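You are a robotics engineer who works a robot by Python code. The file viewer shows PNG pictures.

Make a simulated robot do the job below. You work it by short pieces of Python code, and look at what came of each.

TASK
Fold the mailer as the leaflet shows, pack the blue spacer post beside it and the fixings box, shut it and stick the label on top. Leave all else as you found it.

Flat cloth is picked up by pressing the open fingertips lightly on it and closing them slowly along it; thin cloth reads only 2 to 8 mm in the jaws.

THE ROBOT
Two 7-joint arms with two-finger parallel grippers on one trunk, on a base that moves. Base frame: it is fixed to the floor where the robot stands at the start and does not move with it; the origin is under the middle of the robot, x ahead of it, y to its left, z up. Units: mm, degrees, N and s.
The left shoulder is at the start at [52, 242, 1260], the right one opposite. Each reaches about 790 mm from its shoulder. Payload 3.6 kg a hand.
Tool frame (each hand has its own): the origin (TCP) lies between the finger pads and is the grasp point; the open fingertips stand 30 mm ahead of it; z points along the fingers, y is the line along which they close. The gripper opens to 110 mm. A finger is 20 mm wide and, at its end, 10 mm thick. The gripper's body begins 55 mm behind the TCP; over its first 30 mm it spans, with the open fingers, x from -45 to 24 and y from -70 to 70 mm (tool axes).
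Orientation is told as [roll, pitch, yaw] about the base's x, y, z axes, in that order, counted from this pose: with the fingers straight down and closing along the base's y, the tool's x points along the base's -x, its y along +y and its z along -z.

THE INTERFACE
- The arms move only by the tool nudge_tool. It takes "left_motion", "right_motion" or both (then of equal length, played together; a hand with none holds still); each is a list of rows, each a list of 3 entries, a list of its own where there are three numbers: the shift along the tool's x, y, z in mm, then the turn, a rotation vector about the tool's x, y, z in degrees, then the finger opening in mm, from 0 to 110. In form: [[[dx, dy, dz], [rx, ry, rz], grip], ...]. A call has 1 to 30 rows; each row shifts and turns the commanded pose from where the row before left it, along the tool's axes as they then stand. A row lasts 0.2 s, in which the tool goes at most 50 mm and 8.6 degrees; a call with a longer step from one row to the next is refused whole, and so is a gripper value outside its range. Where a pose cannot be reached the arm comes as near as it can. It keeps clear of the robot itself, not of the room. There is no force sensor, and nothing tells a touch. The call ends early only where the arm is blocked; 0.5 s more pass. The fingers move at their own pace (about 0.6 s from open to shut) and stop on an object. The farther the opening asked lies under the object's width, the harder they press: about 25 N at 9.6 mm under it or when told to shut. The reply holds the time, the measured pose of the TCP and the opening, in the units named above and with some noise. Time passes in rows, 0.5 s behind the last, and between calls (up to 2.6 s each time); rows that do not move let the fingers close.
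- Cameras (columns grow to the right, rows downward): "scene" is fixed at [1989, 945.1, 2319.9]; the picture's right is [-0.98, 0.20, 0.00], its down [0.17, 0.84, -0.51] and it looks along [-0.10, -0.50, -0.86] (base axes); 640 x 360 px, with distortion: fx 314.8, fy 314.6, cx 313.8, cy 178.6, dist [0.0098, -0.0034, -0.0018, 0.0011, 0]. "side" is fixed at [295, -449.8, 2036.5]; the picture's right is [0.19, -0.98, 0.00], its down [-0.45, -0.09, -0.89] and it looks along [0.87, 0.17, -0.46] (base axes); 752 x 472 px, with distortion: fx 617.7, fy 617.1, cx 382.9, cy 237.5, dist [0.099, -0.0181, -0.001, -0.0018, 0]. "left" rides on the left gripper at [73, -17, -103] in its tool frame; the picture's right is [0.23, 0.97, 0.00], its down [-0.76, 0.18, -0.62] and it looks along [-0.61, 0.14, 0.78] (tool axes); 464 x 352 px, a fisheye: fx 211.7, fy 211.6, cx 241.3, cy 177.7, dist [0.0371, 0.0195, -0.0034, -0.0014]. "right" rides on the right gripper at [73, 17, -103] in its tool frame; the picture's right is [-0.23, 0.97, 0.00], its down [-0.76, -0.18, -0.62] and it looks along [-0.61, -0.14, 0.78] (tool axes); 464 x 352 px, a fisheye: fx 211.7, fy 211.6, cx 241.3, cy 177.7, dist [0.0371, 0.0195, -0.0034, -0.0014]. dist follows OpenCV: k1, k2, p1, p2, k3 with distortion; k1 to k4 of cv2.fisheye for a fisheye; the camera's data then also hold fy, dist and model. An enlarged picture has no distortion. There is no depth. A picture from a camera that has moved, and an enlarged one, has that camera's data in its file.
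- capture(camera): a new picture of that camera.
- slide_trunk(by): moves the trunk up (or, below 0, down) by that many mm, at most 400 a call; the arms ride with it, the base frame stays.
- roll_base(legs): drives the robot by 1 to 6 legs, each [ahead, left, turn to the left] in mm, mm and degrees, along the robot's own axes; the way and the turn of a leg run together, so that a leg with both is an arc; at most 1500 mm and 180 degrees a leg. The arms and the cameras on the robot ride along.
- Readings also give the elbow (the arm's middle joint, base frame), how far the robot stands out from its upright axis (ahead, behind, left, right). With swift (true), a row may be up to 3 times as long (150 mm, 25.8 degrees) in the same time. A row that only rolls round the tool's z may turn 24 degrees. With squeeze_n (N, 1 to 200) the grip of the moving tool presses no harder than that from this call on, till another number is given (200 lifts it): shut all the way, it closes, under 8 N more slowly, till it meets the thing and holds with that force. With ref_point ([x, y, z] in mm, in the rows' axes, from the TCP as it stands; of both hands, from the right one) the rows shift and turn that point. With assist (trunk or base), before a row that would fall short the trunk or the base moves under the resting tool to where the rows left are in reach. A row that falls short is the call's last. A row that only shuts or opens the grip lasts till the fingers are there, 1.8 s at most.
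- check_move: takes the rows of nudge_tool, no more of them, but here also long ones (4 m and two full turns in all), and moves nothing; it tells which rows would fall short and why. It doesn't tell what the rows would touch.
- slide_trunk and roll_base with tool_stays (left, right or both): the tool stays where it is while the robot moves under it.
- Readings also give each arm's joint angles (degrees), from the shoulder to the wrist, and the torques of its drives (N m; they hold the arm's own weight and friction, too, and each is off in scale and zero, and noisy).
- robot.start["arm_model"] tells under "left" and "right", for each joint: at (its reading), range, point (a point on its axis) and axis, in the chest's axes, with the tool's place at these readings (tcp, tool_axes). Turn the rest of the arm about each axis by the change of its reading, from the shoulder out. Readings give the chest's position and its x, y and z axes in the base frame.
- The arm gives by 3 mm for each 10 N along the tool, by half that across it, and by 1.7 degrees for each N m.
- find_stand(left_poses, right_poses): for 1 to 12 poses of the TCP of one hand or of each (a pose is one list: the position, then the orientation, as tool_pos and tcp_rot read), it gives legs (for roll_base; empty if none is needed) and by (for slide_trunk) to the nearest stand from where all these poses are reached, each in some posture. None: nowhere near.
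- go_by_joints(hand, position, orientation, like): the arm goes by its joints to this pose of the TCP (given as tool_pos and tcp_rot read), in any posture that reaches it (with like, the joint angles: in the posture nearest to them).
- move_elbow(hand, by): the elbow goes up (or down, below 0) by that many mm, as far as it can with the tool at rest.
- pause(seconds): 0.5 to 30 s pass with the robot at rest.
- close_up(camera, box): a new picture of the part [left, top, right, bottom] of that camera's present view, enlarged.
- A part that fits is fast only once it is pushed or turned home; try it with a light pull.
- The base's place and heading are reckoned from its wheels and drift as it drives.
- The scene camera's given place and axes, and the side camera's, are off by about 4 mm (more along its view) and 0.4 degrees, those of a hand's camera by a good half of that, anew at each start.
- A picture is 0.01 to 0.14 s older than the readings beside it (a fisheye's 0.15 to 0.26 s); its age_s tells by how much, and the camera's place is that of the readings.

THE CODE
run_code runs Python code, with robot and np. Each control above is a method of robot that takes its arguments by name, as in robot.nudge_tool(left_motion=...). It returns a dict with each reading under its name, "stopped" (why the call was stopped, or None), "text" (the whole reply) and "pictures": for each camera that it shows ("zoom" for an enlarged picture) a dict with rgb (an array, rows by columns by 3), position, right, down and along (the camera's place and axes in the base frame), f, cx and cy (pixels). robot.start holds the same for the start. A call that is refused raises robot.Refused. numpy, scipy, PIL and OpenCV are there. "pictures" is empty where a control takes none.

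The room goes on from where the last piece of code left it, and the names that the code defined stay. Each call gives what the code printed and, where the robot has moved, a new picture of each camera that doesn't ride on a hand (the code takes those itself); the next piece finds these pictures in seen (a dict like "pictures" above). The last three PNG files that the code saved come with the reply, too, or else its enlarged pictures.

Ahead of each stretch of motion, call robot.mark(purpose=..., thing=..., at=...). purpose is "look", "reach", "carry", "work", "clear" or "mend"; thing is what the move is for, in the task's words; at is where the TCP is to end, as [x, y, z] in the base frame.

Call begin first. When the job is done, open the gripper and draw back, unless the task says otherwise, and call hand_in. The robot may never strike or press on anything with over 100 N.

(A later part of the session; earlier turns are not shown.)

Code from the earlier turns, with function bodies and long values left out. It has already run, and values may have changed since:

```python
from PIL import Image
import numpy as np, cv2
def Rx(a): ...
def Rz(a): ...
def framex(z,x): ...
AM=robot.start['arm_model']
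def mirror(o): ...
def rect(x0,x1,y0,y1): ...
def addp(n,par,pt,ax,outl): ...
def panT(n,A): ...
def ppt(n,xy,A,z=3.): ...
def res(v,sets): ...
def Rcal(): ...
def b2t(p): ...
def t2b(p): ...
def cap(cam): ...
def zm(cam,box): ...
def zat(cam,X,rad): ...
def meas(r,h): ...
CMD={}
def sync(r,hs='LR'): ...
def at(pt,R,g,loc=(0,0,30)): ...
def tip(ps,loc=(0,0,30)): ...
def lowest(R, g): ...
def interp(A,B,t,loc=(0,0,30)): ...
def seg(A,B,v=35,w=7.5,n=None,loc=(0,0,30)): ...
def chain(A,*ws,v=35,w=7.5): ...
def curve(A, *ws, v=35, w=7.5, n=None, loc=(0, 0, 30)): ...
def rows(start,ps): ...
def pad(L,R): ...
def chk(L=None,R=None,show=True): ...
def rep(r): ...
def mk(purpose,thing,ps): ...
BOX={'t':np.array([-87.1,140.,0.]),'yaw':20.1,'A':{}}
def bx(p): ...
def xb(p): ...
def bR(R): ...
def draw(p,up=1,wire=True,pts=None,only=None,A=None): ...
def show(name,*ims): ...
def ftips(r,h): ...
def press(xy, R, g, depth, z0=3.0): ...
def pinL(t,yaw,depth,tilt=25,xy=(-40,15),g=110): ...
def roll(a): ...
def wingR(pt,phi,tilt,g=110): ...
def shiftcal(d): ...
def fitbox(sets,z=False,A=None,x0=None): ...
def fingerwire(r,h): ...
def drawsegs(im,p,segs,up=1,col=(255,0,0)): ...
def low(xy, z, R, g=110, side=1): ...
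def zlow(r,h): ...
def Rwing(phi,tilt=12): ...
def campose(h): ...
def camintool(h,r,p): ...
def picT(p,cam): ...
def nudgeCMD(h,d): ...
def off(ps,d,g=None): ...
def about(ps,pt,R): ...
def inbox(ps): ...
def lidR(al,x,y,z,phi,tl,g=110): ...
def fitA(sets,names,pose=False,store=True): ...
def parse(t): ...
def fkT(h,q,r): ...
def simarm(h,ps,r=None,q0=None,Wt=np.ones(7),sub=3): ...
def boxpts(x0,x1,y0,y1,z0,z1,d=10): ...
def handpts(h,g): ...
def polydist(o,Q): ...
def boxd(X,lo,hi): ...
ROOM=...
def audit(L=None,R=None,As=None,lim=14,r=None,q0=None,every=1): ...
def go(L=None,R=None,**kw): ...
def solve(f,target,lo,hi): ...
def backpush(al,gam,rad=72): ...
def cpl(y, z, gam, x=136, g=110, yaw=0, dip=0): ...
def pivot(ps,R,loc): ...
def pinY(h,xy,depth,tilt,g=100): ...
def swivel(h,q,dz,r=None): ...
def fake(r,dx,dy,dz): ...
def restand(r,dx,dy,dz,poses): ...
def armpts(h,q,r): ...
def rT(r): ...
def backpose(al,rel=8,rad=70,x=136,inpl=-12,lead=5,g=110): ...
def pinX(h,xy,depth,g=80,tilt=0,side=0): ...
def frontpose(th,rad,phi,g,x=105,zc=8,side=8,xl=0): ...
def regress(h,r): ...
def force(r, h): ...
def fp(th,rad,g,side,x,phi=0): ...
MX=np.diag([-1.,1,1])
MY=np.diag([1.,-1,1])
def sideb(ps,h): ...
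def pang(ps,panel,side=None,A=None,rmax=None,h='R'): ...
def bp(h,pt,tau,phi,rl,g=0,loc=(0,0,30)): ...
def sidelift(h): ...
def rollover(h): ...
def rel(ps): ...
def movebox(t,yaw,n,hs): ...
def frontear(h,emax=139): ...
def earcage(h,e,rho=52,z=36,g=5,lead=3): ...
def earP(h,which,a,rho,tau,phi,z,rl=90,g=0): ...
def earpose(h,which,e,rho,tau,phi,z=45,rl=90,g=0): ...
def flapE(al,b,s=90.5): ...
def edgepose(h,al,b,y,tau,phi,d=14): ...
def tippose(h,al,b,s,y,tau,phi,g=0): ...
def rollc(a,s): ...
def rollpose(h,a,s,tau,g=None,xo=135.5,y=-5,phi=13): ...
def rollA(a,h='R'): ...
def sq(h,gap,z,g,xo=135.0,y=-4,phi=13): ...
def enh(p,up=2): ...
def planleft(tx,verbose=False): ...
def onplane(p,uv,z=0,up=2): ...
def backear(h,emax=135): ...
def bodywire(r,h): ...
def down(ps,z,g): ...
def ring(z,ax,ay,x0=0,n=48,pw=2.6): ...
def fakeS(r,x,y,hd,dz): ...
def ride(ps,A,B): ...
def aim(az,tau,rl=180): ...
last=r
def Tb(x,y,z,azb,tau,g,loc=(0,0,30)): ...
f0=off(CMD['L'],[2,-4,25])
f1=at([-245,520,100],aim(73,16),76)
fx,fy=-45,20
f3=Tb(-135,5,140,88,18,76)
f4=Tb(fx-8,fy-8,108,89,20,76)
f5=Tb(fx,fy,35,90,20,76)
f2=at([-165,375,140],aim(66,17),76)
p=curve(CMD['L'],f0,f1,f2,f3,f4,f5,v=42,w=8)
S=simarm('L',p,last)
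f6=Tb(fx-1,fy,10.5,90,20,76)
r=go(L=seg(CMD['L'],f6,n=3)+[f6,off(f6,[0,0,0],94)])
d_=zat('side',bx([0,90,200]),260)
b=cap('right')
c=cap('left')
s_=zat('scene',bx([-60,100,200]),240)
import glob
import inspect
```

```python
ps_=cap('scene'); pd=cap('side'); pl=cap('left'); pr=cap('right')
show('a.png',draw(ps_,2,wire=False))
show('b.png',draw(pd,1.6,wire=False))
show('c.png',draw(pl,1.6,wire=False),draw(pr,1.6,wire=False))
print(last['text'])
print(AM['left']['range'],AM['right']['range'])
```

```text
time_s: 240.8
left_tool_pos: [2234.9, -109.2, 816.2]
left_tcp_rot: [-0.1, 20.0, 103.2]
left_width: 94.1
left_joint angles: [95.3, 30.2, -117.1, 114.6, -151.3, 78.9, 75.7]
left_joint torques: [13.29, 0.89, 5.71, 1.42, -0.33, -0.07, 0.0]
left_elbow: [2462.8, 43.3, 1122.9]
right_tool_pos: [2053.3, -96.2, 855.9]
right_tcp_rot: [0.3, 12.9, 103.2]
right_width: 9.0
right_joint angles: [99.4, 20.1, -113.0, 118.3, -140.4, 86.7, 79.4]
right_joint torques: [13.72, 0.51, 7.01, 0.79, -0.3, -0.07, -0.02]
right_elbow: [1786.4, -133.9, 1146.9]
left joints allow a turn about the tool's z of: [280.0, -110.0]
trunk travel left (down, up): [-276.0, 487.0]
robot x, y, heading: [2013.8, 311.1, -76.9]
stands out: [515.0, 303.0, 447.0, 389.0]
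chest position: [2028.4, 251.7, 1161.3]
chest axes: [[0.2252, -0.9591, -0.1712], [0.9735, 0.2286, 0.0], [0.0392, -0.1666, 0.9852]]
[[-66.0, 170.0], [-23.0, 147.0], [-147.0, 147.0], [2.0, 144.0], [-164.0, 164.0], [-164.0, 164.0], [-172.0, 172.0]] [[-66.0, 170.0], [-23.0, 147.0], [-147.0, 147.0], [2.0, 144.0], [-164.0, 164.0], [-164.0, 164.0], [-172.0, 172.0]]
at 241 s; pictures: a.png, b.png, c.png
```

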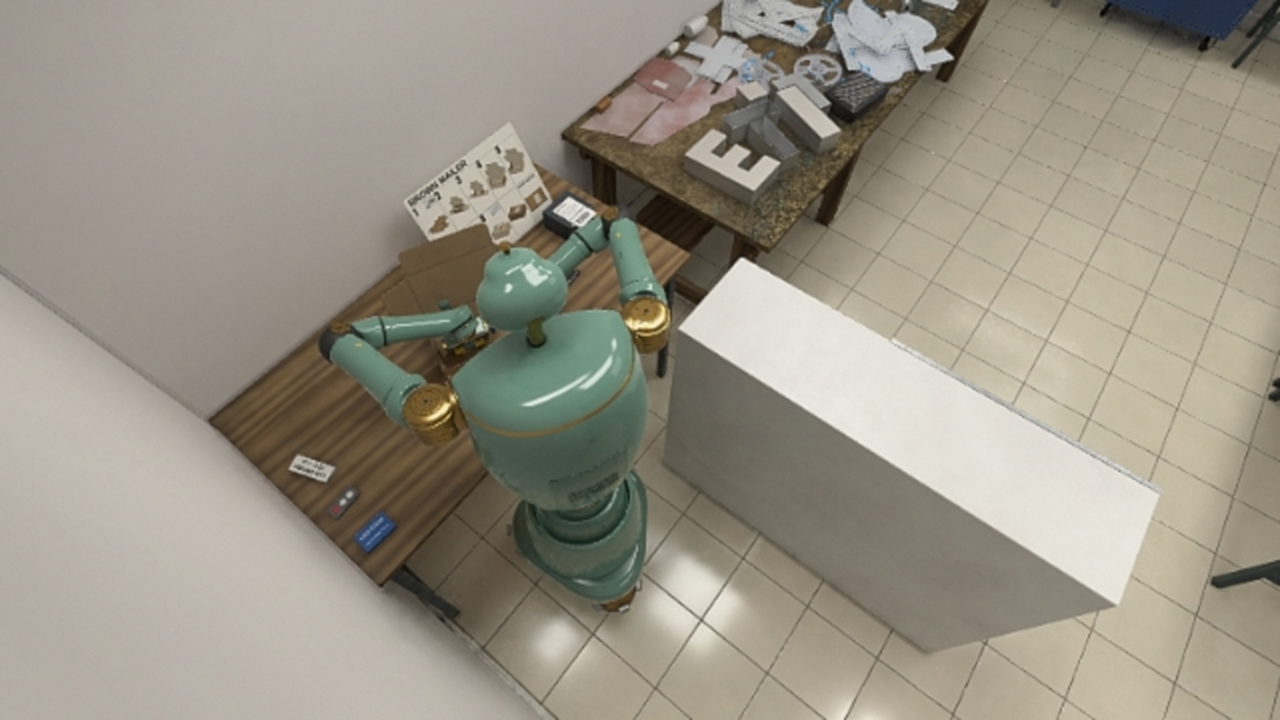

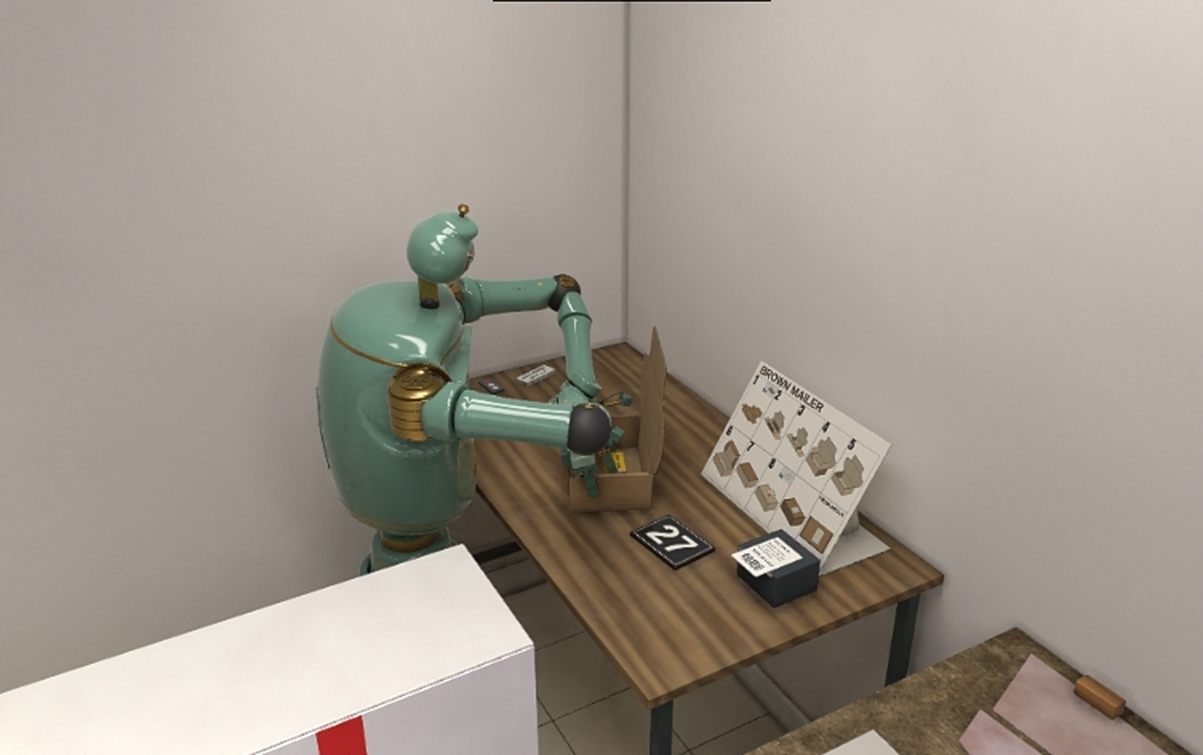

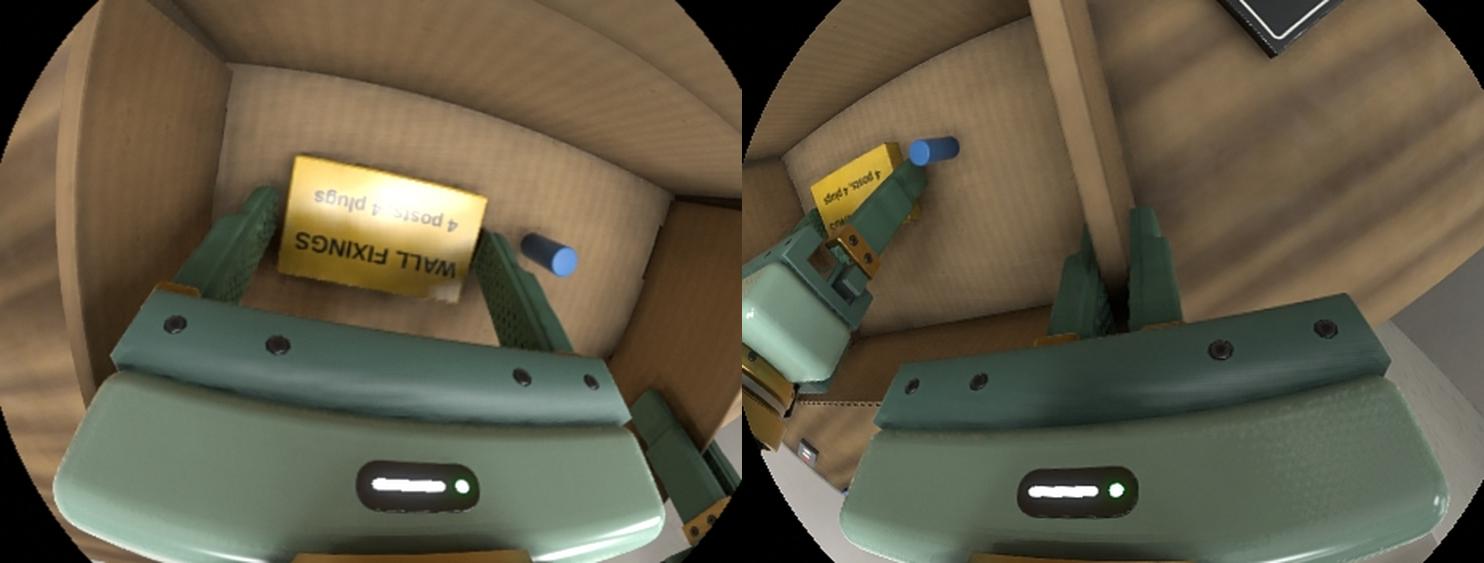

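```python
z1=zm('side',[432,255,532,355]); z2=zm('side',[470,270,560,360])
show('a.png',np.array(Image.fromarray(z1['rgb'].astype(np.uint8)).resize((int(z1['rgb'].shape[1]*1.8),int(z1['rgb'].shape[0]*1.8)),Image.LANCZOS)))
print(z1['rgb'].shape)
z3=zm('scene',[195,55,285,130])
show('b.png',np.array(Image.fromarray(z3['rgb'].astype(np.uint8)).resize((int(z3['rgb'].shape[1]*2),int(z3['rgb'].shape[0]*2)),Image.LANCZOS)))
```

```text
(472, 752, 3)
at 241 s; pictures: a.png, b.png
```

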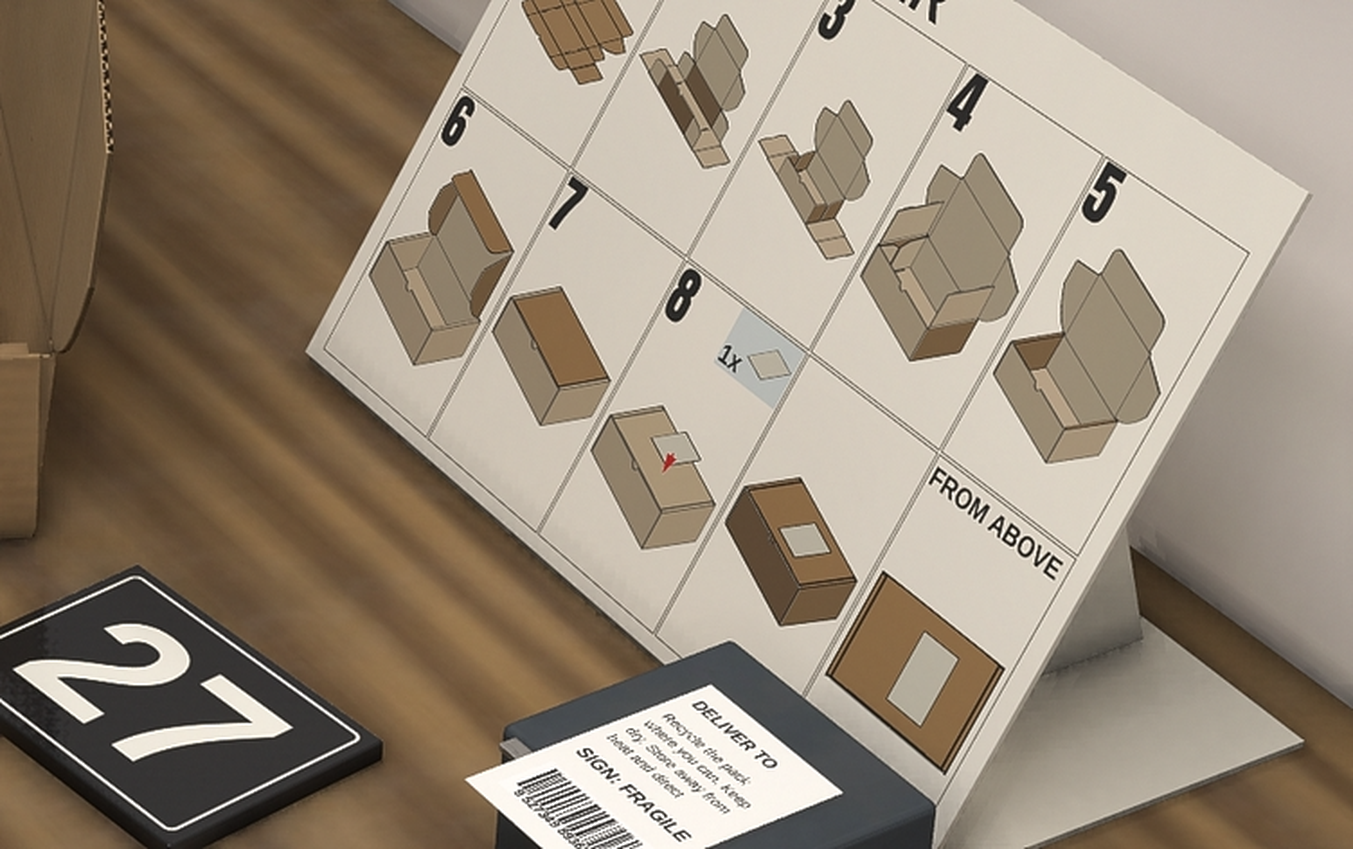

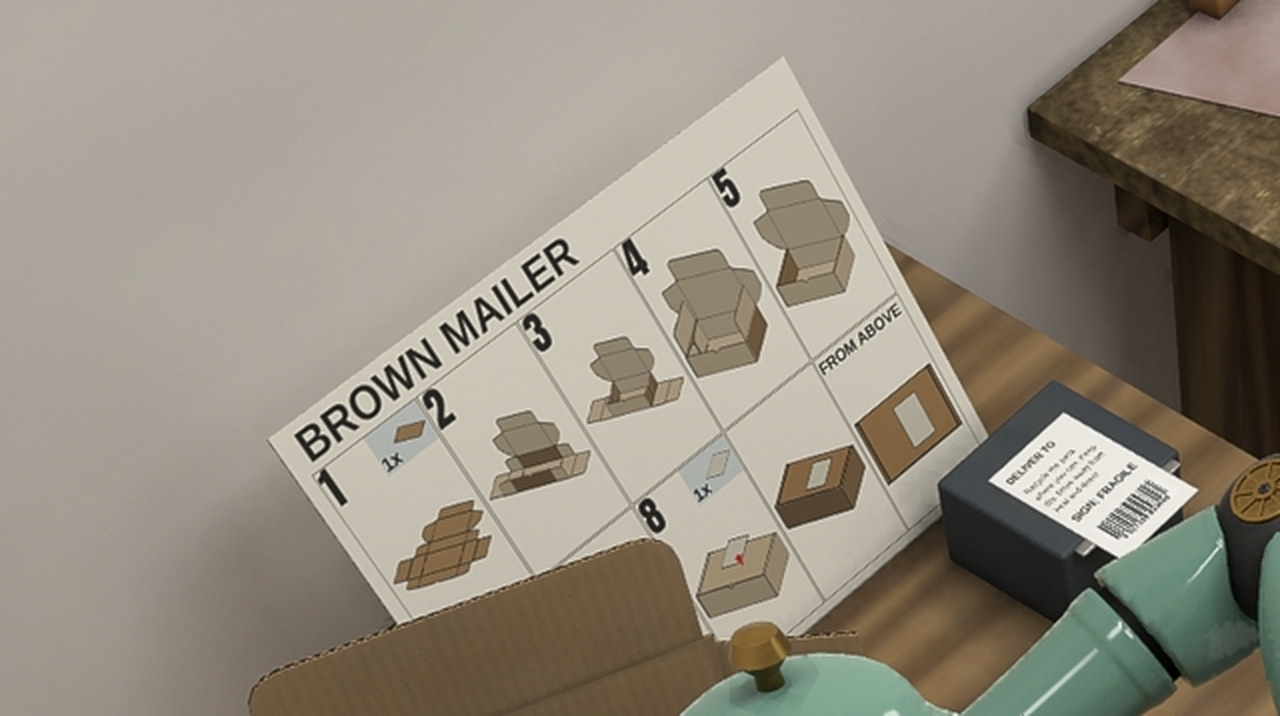

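```python
def crease(A=None):
    A=BOX['A'] if A is None else A
    return ppt('lid',(0,344.7),A,1.5)
def tuckpose(th,s=58,x=-104,g=0,A=None,dz=0,tau=90,az=0):
    A=dict(BOX['A'] if A is None else A); A['tuck']=th
    p=ppt('tuck',(x,344.7+s),A,1.5); a=A['back']+A['lid']+th
    return inbox(at(p+[0,0,dz],Rx(a-90)@aim(az,tau),g))
print(crease(),aim(0,90).round(2),aim(90,20).round(2))
P0=CMD['L']
W1=off(P0,[0,0,100],94)
pre=tuckpose(0,x=-150,g=40)
W2=Tb(-110,15,190,65,40,70)
W3=Tb(-175,70,280,25,72,50)
path=curve(P0,off(P0,[0,0,50],94),W1,W2,W3,pre,v=38,w=7.5)
q=audit(L=path,lim=25)
p2=seg(pre,tuckpose(0,g=40),v=20)
rollp=[tuckpose(t) for t in np.linspace(0,100,15)[1:]]
As=[{'tuck':0}]*len(p2)+[{'tuck':t} for t in np.linspace(0,100,15)[1:]]
q2=audit(L=p2+rollp,As=As,q0=q,lim=25)
print(fkT('L',q['L'],last)[2].round())
chk(L=path);chk(L=path+p2+rollp)
```

```text
[  0.  107.9 258.3] [[ 0.  0.  1.]
 [ 0. -1.  0.]
 [ 1.  0. -0.]] [[-0.   1.   0. ]
 [ 0.9  0.   0.3]
 [ 0.3  0.  -0.9]]
18 rows; near: L fing-earBL 18@0, L fing-earFL 24@0, L fing-sideL 22@0, L fing-topL 15@0, L fing-inL 13@0, L arm-wall -0@11, R fing-earFR 0@0, R fing-sideR 0@0, R fing-topR 0@0, R fing-inR 0@0, LR body-body 31@0
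  L q end [98, 56, -99, 70, -22, 91, -123] margin [49, 55, 31, 3, 17, 73, 49] min|j6| 30 maxdq 29 err 0.0 0.0 elb [-354.  251.  367.]
17 rows; near: L fing-tuck 0@3, L body-wingL 12@16, L arm-wall -38@16, R fing-earFR 0@0, R fing-sideR 0@0, R fing-topR 0@0, R fing-inR 0@0
  L q end [-34, 56, 45, 144, -85, 77, -171] margin [32, 54, 48, 0, 76, 67, 1] min|j6| 73 maxdq 68 err 214.8 33.1 elb [-510.   -1.  249.]
[[-165.  -65.  378.]
 [-226.  -35.  378.]
 [-272.   47.  377.]
 [-354.  251.  367.]
 [-317.  339.  352.]
 [-193.  486.  316.]
 [-144.  462.  316.]]
check(18 rows): every row is in reach
check(35 rows): left hand would fall short: row 17, 18 (row 17: joint 7 at its end (1 is at the shoulder); short by 3.0 mm and 3.0 degrees; another posture of the arm reaches the last pose; with assist the robot looks for a place from which the rows are in reach)
at 241 s; pictures: scene, side
```

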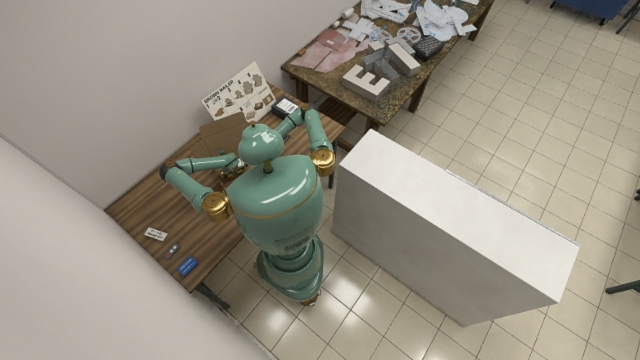

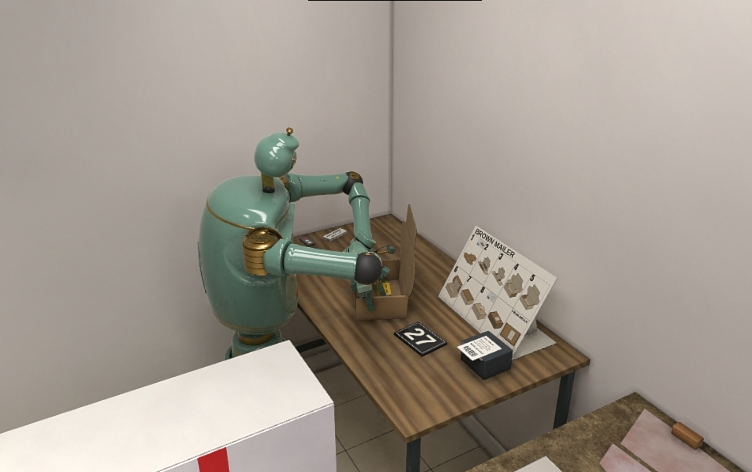

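```python
ROOM['wall']=([-900,-2000,-770],[-538,2000,2000])
def tuckpose(th,s=58,x=-104,g=0,A=None,dz=0,tau=90,az=0,dy=0):
    A=dict(BOX['A'] if A is None else A); A['tuck']=th
    p=ppt('tuck',(x,344.7+s),A,1.5); a=A['back']+A['lid']+th
    return inbox(at(p+[0,dy,dz],Rx(a-90)@aim(az,tau,0),g))
def hb(pt,z,x,g,loc=(0,0,30)): return inbox(at(pt,framex(z,x),g,loc))
P0=CMD['L']
pre=tuckpose(0,x=-146,g=44)
W0=off(P0,[0,0,45],94)
W1=Tb(-48,12,105,80,16,90)
W2=hb([-105,0,175],[0.68,0.08,-0.73],[0,1,-0.15],70)
W3=hb([-158,45,280],[0.97,0.0,-0.22],[0,0.62,-0.78],52)
path=curve(P0,W0,W1,W2,W3,pre,v=40,w=7.8)
q=audit(L=path,lim=30)
S=simarm('L',path)
for s_,p in zip(S,path): print(xb(tip(p)).round(),s_[0].round(),s_[1].round())
p2=seg(pre,tuckpose(0,g=44),v=20)
rollp=[tuckpose(t) for t in np.linspace(0,100,15)[1:]]
As=[{'tuck':0}]*len(p2)+[{'tuck':t} for t in np.linspace(0,100,15)[1:]]
q2=audit(L=p2+rollp,As=As,q0=q,lim=25)
chk(L=path);chk(L=path+p2+rollp)
```

```text
22 rows; near: L fing-earBL 18@0, L fing-earFL 25@0, L fing-sideL 22@0, L fing-topL 15@0, L fing-inL 13@0, L cam-lid 23@3, L cam-tuck 23@3, L cam-wingL 25@4, R fing-front 29@0, R fing-earFR 0@0, R fing-sideR 0@0, R fing-topR 0@0, R fing-inR 0@0, LR body-body 31@0
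  L q end [93, 56, -91, 70, -26, 90, 61] margin [62, 55, 32, 21, 17, 74, 99] min|j6| 60 maxdq 10 err 0.0 0.0 elb [-355.  250.  354.]
[-46.  20.  50.] [ 101.   32. -115.  119. -147.   82.   73.] [-230.  278.  370.]
[-46.  15.  90.] [ 106.   34. -113.  121. -137.   81.   63.] [-243.  278.  397.]
[-51.  11. 113.] [ 108.   39. -110.  122. -130.   79.   56.] [-268.  275.  407.]
[-58.   8. 128.] [ 107.   46. -107.  123. -123.   75.   53.] [-303.  268.  401.]
[-69.   5. 140.] [ 105.   52. -103.  123. -115.   70.   49.] [-336.  258.  393.]
[-80.   3. 149.] [ 103.   58. -101.  122. -106.   66.   44.] [-366.  246.  384.]
[-91.   1. 158.] [101.  63. -98. 121. -97.  63.  38.] [-390.  233.  377.]
[-100.   -0.  168.] [ 98.  67. -95. 118. -87.  60.  32.] [-408.  221.  370.]
[-107.    0.  180.] [ 96.  69. -93. 116. -77.  60.  26.] [-418.  213.  367.]
[-115.    3.  194.] [ 95.  70. -92. 112. -70.  64.  24.] [-421.  210.  366.]
[-123.    8.  210.] [ 94.  70. -90. 108. -63.  67.  22.] [-423.  209.  366.]
[-131.   14.  226.] [ 94.  71. -89. 104. -57.  71.  22.] [-423.  209.  365.]
[-139.   21.  242.] [ 93.  70. -88. 100. -52.  75.  22.] [-423.  209.  364.]
[-146.   28.  257.] [ 93.  70. -88.  96. -48.  77.  23.] [-421.  210.  363.]
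[-153.   36.  269.] [ 92.  70. -87.  93. -43.  80.  25.] [-420.  211.  361.]
[-158.   45.  280.] [ 91.  69. -87.  91. -38.  81.  27.] [-418.  212.  358.]
[-161.   53.  288.] [ 91.  68. -87.  87. -37.  84.  32.] [-410.  218.  358.]
[-161.   63.  295.] [ 92.  65. -88.  83. -35.  86.  37.] [-401.  225.  358.]
[-160.   74.  302.] [ 92.  63. -89.  80. -33.  88.  43.] [-391.  231.  357.]
[-156.   87.  308.] [ 93.  61. -89.  77. -31.  89.  49.] [-379.  238.  357.]
[-152.   99.  313.] [ 93.  58. -90.  73. -29.  90.  55.] [-367.  244.  355.]
[-146.  113.  316.] [ 93.  56. -91.  70. -26.  90.  61.] [-355.  250.  354.]
17 rows; near: L fing-tuck 0@3, L body-wingL 21@16, L cam-wingL 25@12, R fing-earFR 0@0, R fing-sideR 0@0, R fing-topR 0@0, R fing-inR 0@0
  L q end [70, 62, -71, 91, -31, 74, -35] margin [77, 77, 56, 52, 133, 77, 108] min|j6| 73 maxdq 7 err 0.0 0.0 elb [-393.  219.  300.]
check(22 rows): every row is in reach
check(39 rows): every row is in reach
at 241 s; pictures: scene, side
```

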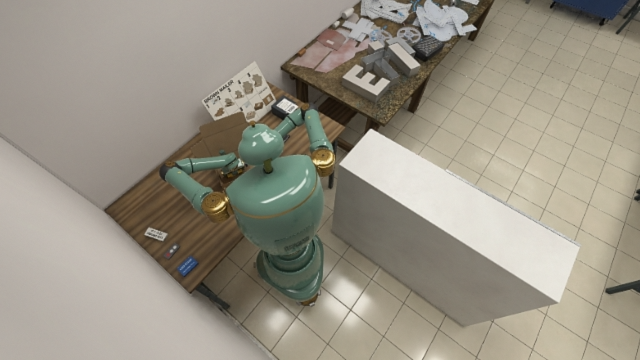

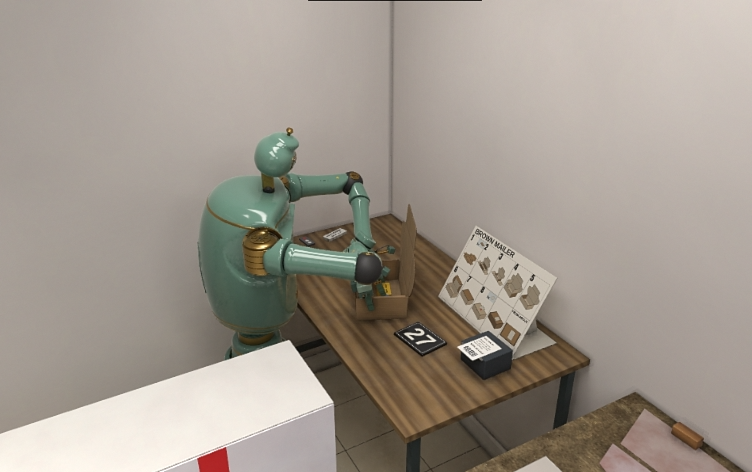

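```python
mk('clear','fixings box',path[6]); r=go(L=path[:7])
S=simarm('L',path[7:]); print(min(s_[1][0] for s_ in S))
if min(s_[1][0] for s_ in S)>-445:
    mk('reach','mailer tuck flap',pre); r=go(L=path[7:])
pl=cap('left'); pr=cap('right'); pd=zat('side',bx([0,100,220]),260)
show('a.png',draw(pl,2.2,only=['lid','tuck','wingL','back']))
show('b.png',draw(pr,1.6,wire=False),draw(pd,1.2,only=['lid','tuck','wingL','wingR','back']))
```

```text
L tip [  7.2 264.1 156. ] err [ 0.5  2.8 -1.8] rot [-0.2  0.2  0.3] w 75.8 elb [-389.  232.  374.] q [99, 63, -97, 120, -97, 63, 38]
R tip [187.3 130.6  46.8] err [-0.2  0.3 -0.3] rot [0.  0.1 0. ] w 9.0 elb [415. -18. 366.] q [99, 20, -113, 118, -140, 86, 79]
-423.18728086469247
L tip [  6.8 387.8 312.2] err [-0.6  1.3 -4. ] rot [ 0.2 -0.3 -0.1] w 44.1 elb [-354.  247.  351.] q [91, 55, -89, 69, -28, 91, 60]
R tip [187.2 130.7  46.8] err [-0.2  0.3 -0.3] rot [0.  0.1 0. ] w 9.0 elb [415. -18. 366.] q [99, 20, -113, 118, -140, 86, 79]
at 247 s; pictures: scene, side, a.png, b.png
```

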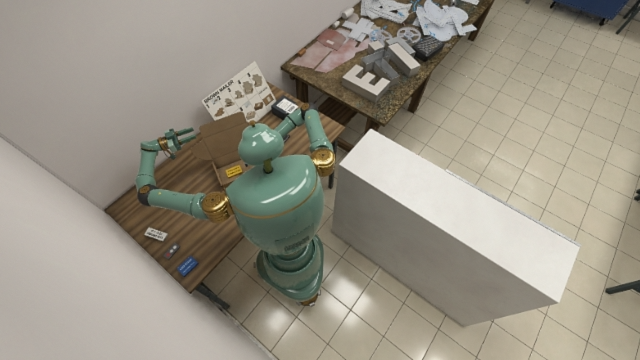

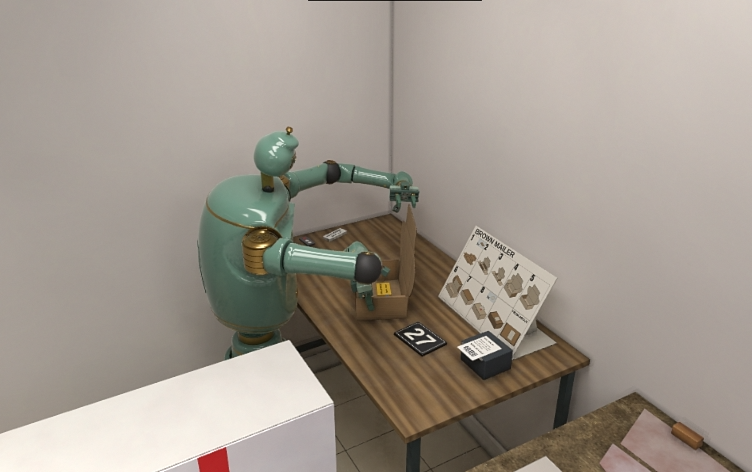

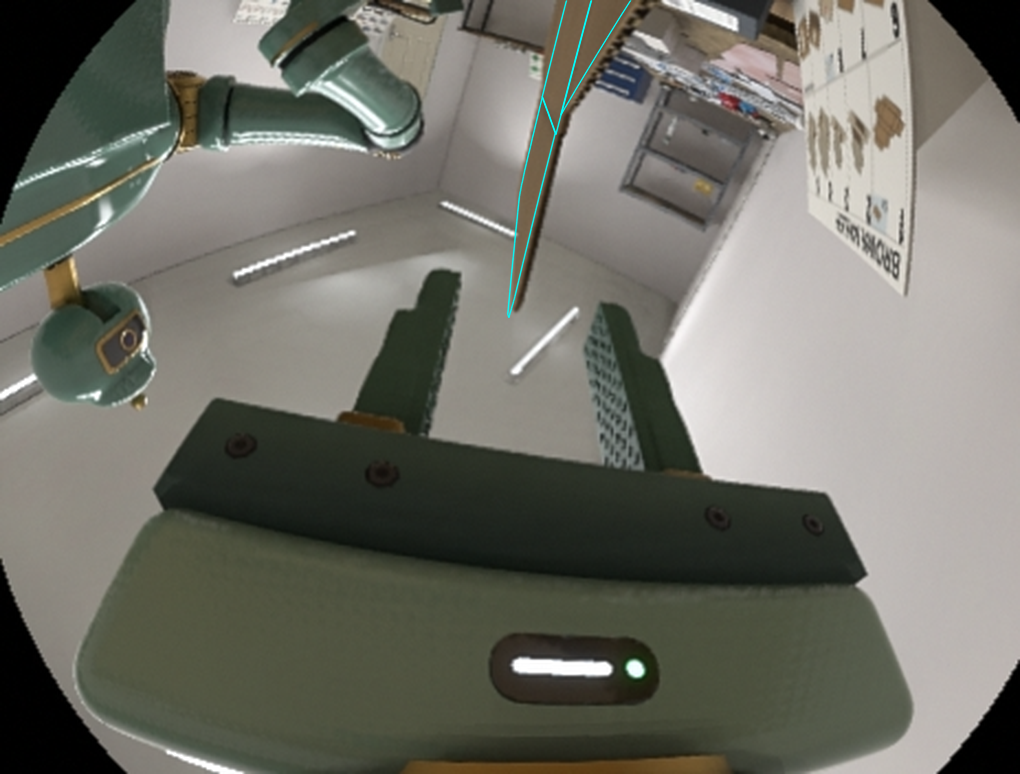

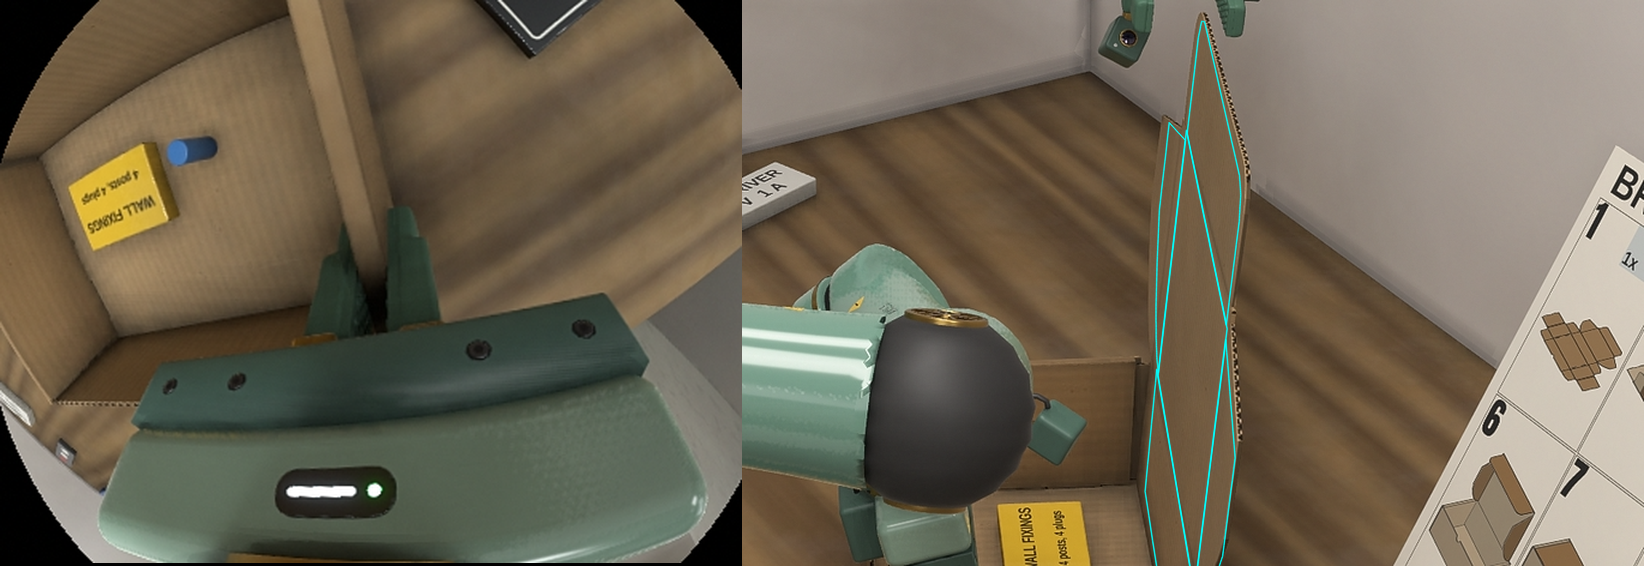

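```python
z=zm('left',[185,0,345,160])
show('a.png',draw(z,2.2,wire=False),)
show('b.png',draw(z,2.2,only=['lid','tuck','wingL']))
z2=zat('scene',bx([-130,105,270]),130)
show('c.png',draw(z2,2,only=['lid','tuck','wingL'],pts=np.array(ftips(last,'L'))))
```

```text
at 247 s; pictures: a.png, b.png, c.png
```

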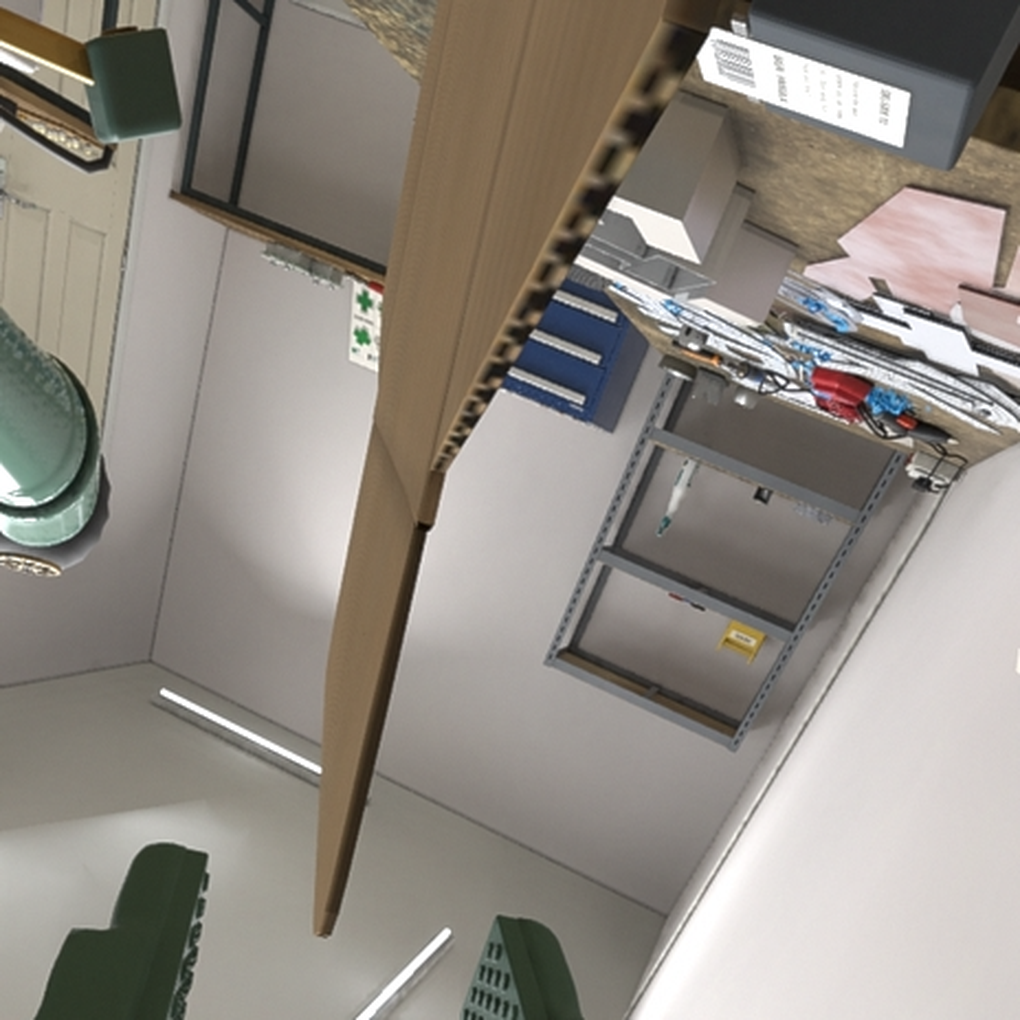

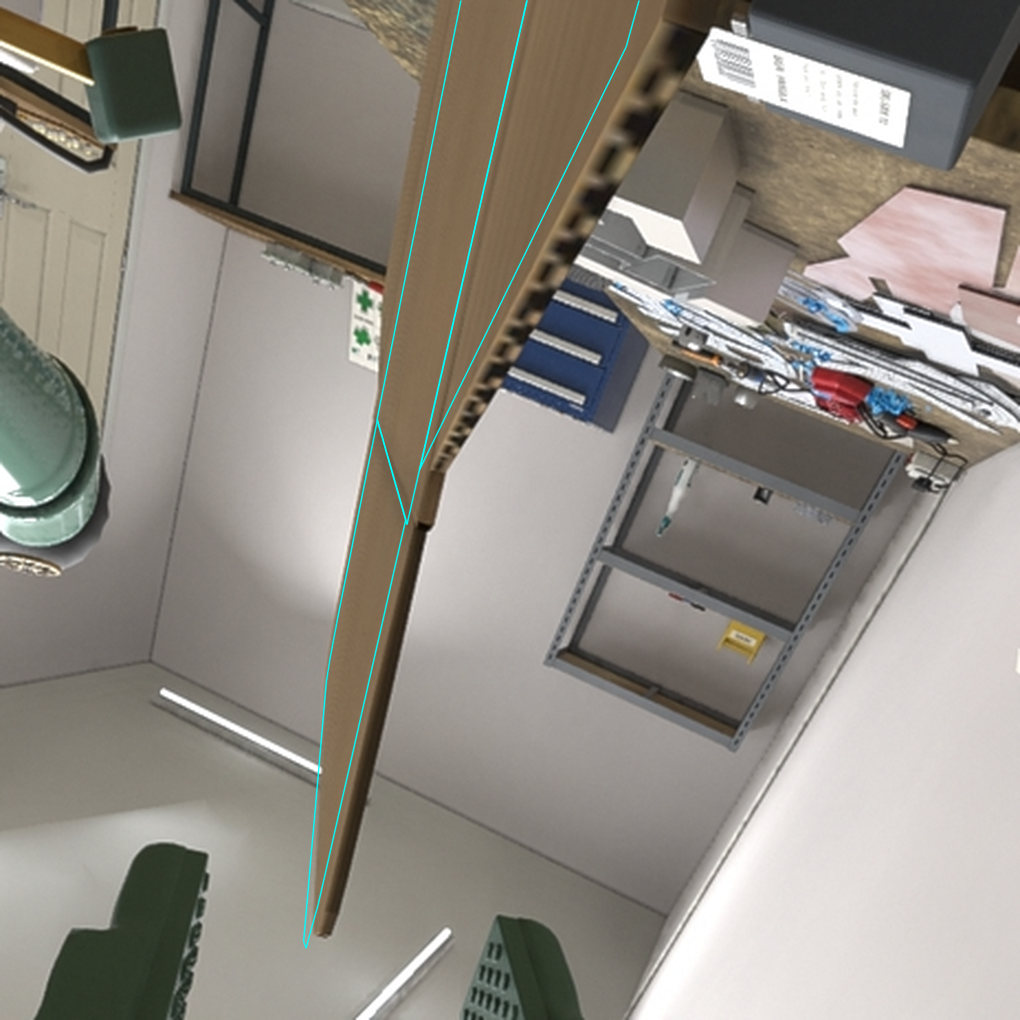

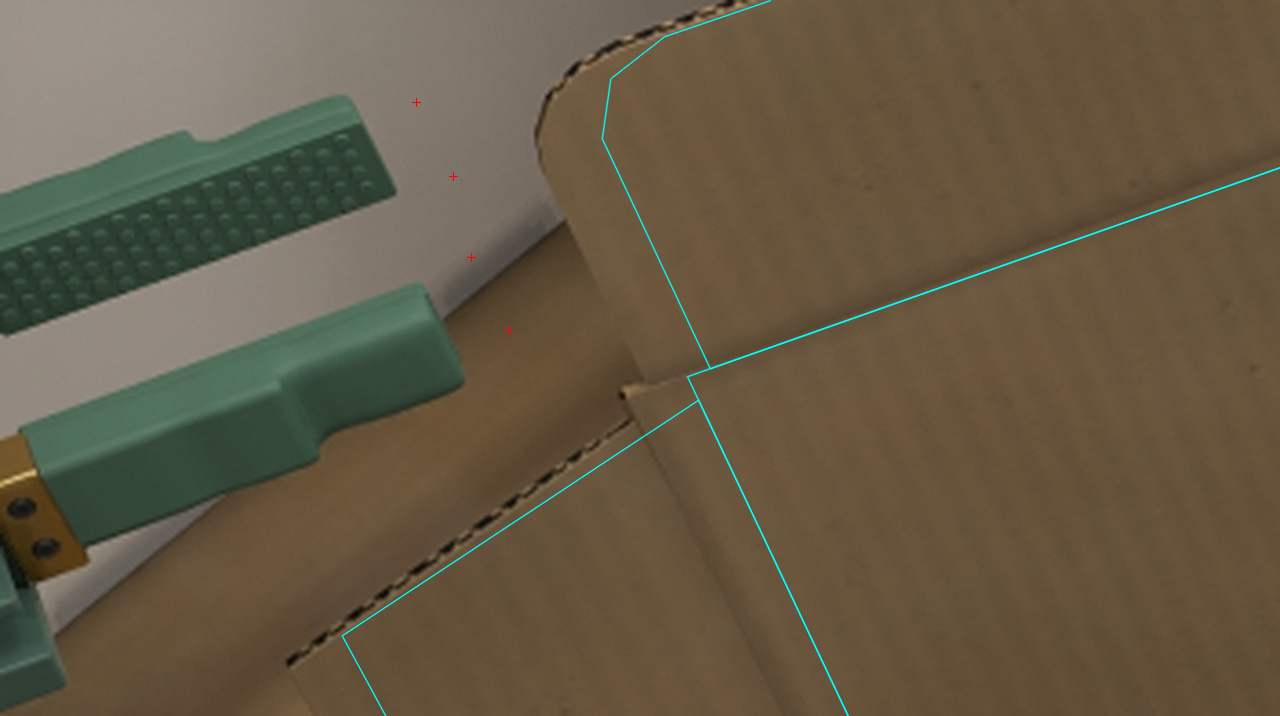

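```python
kw=dict(s=53,x=-102,dz=2.5,dy=0.5)
a=tuckpose(0,g=16,**kw)
mk('reach','mailer tuck flap',a)
r=go(L=seg(CMD['L'],a,n=3)+[tuckpose(0,g=0,**kw)])
F0=force(r,'L'); print(F0)
ths=np.linspace(0,103,15)[1:]
rollp=[tuckpose(t,g=0,**kw) for t in ths]
if r['left_width']<5:
    mk('work','mailer tuck flap',rollp[-1]); r=go(L=rollp); print(force(r,'L'))
pl=cap('left'); pd=zat('side',bx([0,60,200]),260)
A=dict(BOX['A'],tuck=103)
show('a.png',draw(pl,1.8,only=['lid','tuck','wingL','back'],A=A),draw(pd,1.3,only=['lid','tuck','wingL','wingR','back'],A=A))
```

```text
L tip [ 47.7 366.2 309.3] err [ 0.8 -0.9 -4.3] rot [-0.3  0.3  0.4] w 2.1 elb [-344.  252.  352.] q [93, 54, -91, 76, -22, 80, 64]
R tip [187.3 130.6  46.9] err [-0.2  0.3 -0.2] rot [0.  0.1 0.1] w 9.0 elb [415. -14. 364.] q [100, 20, -113, 118, -140, 87, 79]
[ 0.6  0.7 -1.2]
L tip [ 22.7 315.1 251.9] err [ 1.4 -0.7 -1.6] rot [-0.4  0.2 -0. ] w 2.1 elb [-387.  222.  298.] q [69, 60, -70, 89, -32, 75, -37]
R tip [186.9 131.   47. ] err [-0.6  0.6 -0.1] rot [ 0.1  0.2 -0.2] w 9.0 elb [415. -14. 364.] q [99, 20, -113, 118, -140, 87, 80]
[-0.3  2.5 -2.1]
at 252 s; pictures: scene, side, a.png
```

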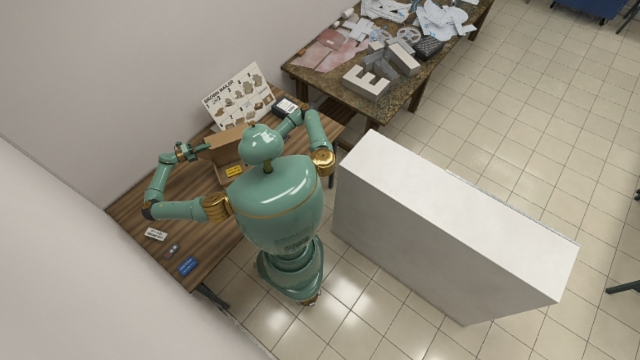

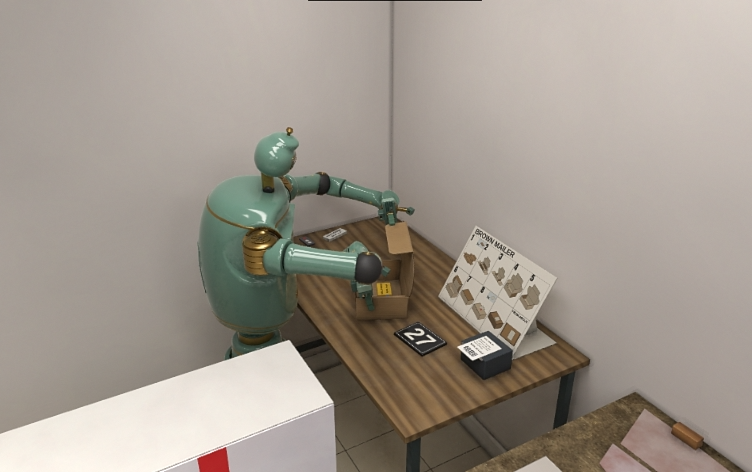

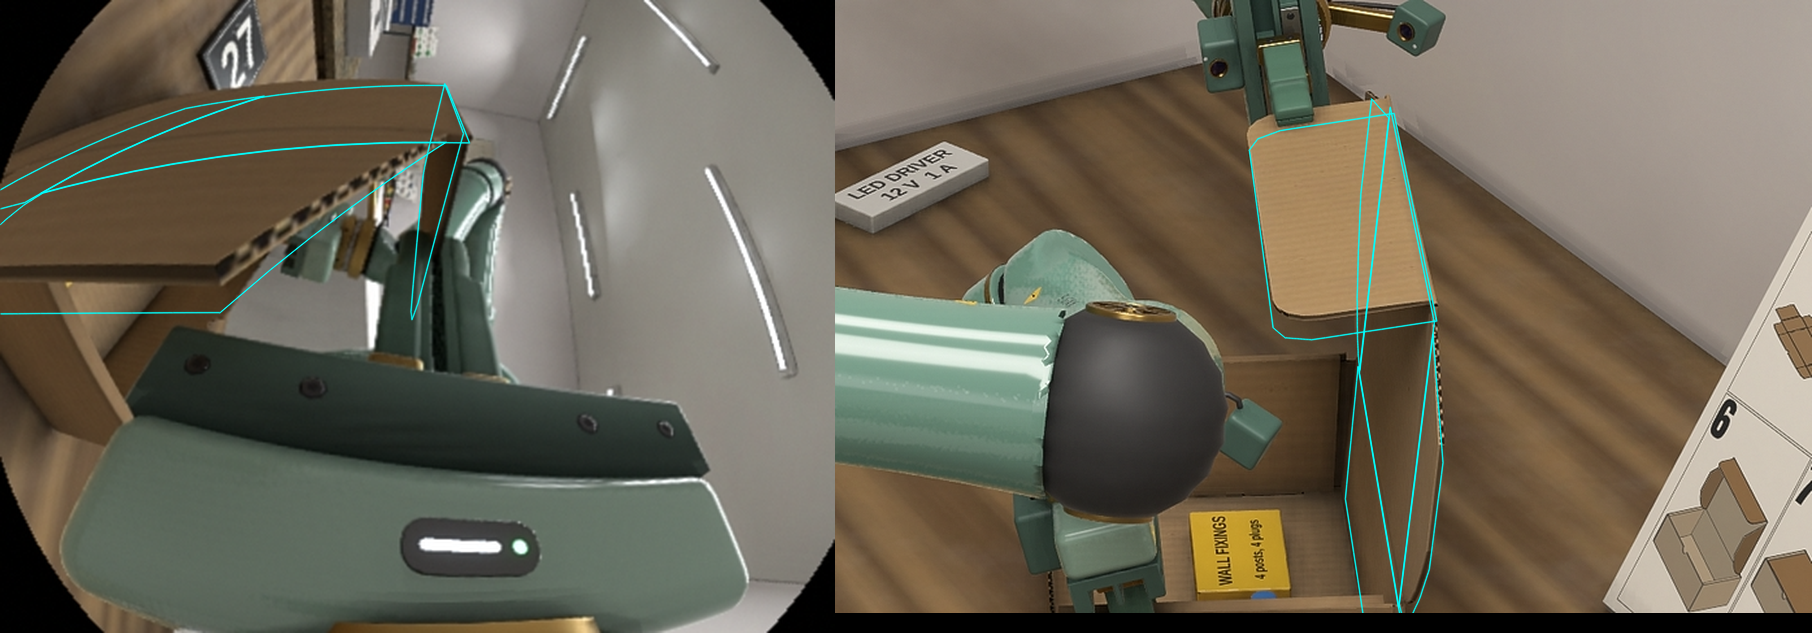

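```python
BOX['A']['tuck']=57
def wingpose(h,ph,az,rho=66,r=68,gap=0,A=None,g=0):
    # closed fingertips on the wing's outer face; worked out for the left side, mirrored for the right
    A=dict(BOX['A'] if A is None else A); A['wingL']=ph
    R=Rx(A['back']+A['lid']-90)@Rz(az)@Rx(90)@aim(0,90,0)
    e=-1 if ph<=90+az else 1
    p=ppt('wingL',(-122.5-(rho if e<0 else rho-17),175.8+r),A,-1.5-gap)
    ps=at(p,R,g,(8.5*e,0,28.5))
    return inbox(ps if h=='L' else (MX@ps[0],MX@ps[1]@MY,ps[2]))
azf=lambda ph:np.interp(ph,[0,137],[-12,18])
kw=dict(s=53,x=-102,dz=2.5,dy=0.5)
back=[tuckpose(t,g=g,**kw) for t,g in zip(np.linspace(103,60,6)[1:],[0,0,0,0,0])]
back=seg(CMD['L'],back[1],n=3)+back[2:]
o1=tuckpose(60,g=22,**kw)
o2=tuckpose(60,g=26,s=53,x=-140,dz=2.5)
b1=inbox(at([-168,118,290],Rz(-5)@Rx(68)@aim(0,90,0),10))
b2=inbox(at([-184,136,235],Rz(-10)@Rx(80)@aim(0,90,0),0))
w0=wingpose('L',0,-12,gap=12)
way=back+[o1]+curve(o1,o2,b1,b2,w0,v=36)
phs=np.linspace(0,137,18)
push=[wingpose('L',p,azf(p)) for p in phs]
q=audit(L=way,As=[{'tuck':t} for t in (92,82,75,70,65,60,58)],lim=20)
q2=audit(L=push,As=[{'wingL':p} for p in phs],q0=q,lim=20)
print([round(pang(p,'wingL',h='L'),1) for p in push])
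for p in push[::3]+[push[-1]]: print(xb(tip(p)).round(1))
chk(L=way+push)
```

```text
14 rows; near: L fing-tuck 0@0, L fing-wingL 12@13, L body-wingL 18@0, R fing-earFR 0@0, R fing-sideR 0@0, R fing-topR 0@0, R fing-inR 0@0
  L q end [77, 31, -94, 18, -59, 146, -79] margin [84, 54, 42, 16, 101, 18, 93] min|j6| 73 maxdq 26 err 20.0 2.2 elb [-230.  258.  271.]
18 rows; near: L fing-wingL 0@0, R fing-earFR 0@0, R fing-sideR 0@0, R fing-topR 0@0, R fing-inR 0@0
  L q end [73, 24, -132, 7, -29, 161, -98] margin [93, 47, 14, 5, 96, 2, 74] min|j6| 146 maxdq 12 err 110.2 25.1 elb [-211.  241.  233.]
[np.float64(0.2), np.float64(8.4), np.float64(16.5), np.float64(24.7), np.float64(32.8), np.float64(40.8), np.float64(48.9), np.float64(56.9), np.float64(64.9), np.float64(72.9), np.float64(80.9), np.float64(88.8), np.float64(96.8), np.float64(104.9), np.float64(113.1), np.float64(121.3), np.float64(129.5), np.float64(137.6)]
[-185.3  110.1  156.9]
[-181.5   83.2  159.2]
[-166.9   60.4  161.2]
[-144.3   45.9  162.5]
[-117.6   42.1  162.8]
[-96.3  47.9 162.3]
[-84.7  56.1 161.6]
check(32 rows): left hand would fall short: row 6, 7 (row 6: the arm is stretched; short by 7.0 mm and 1.0 degrees; another posture of the arm reaches the last pose; with assist the robot looks for a place from which the rows are in reach)
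at 252 s; pictures: scene, side
```

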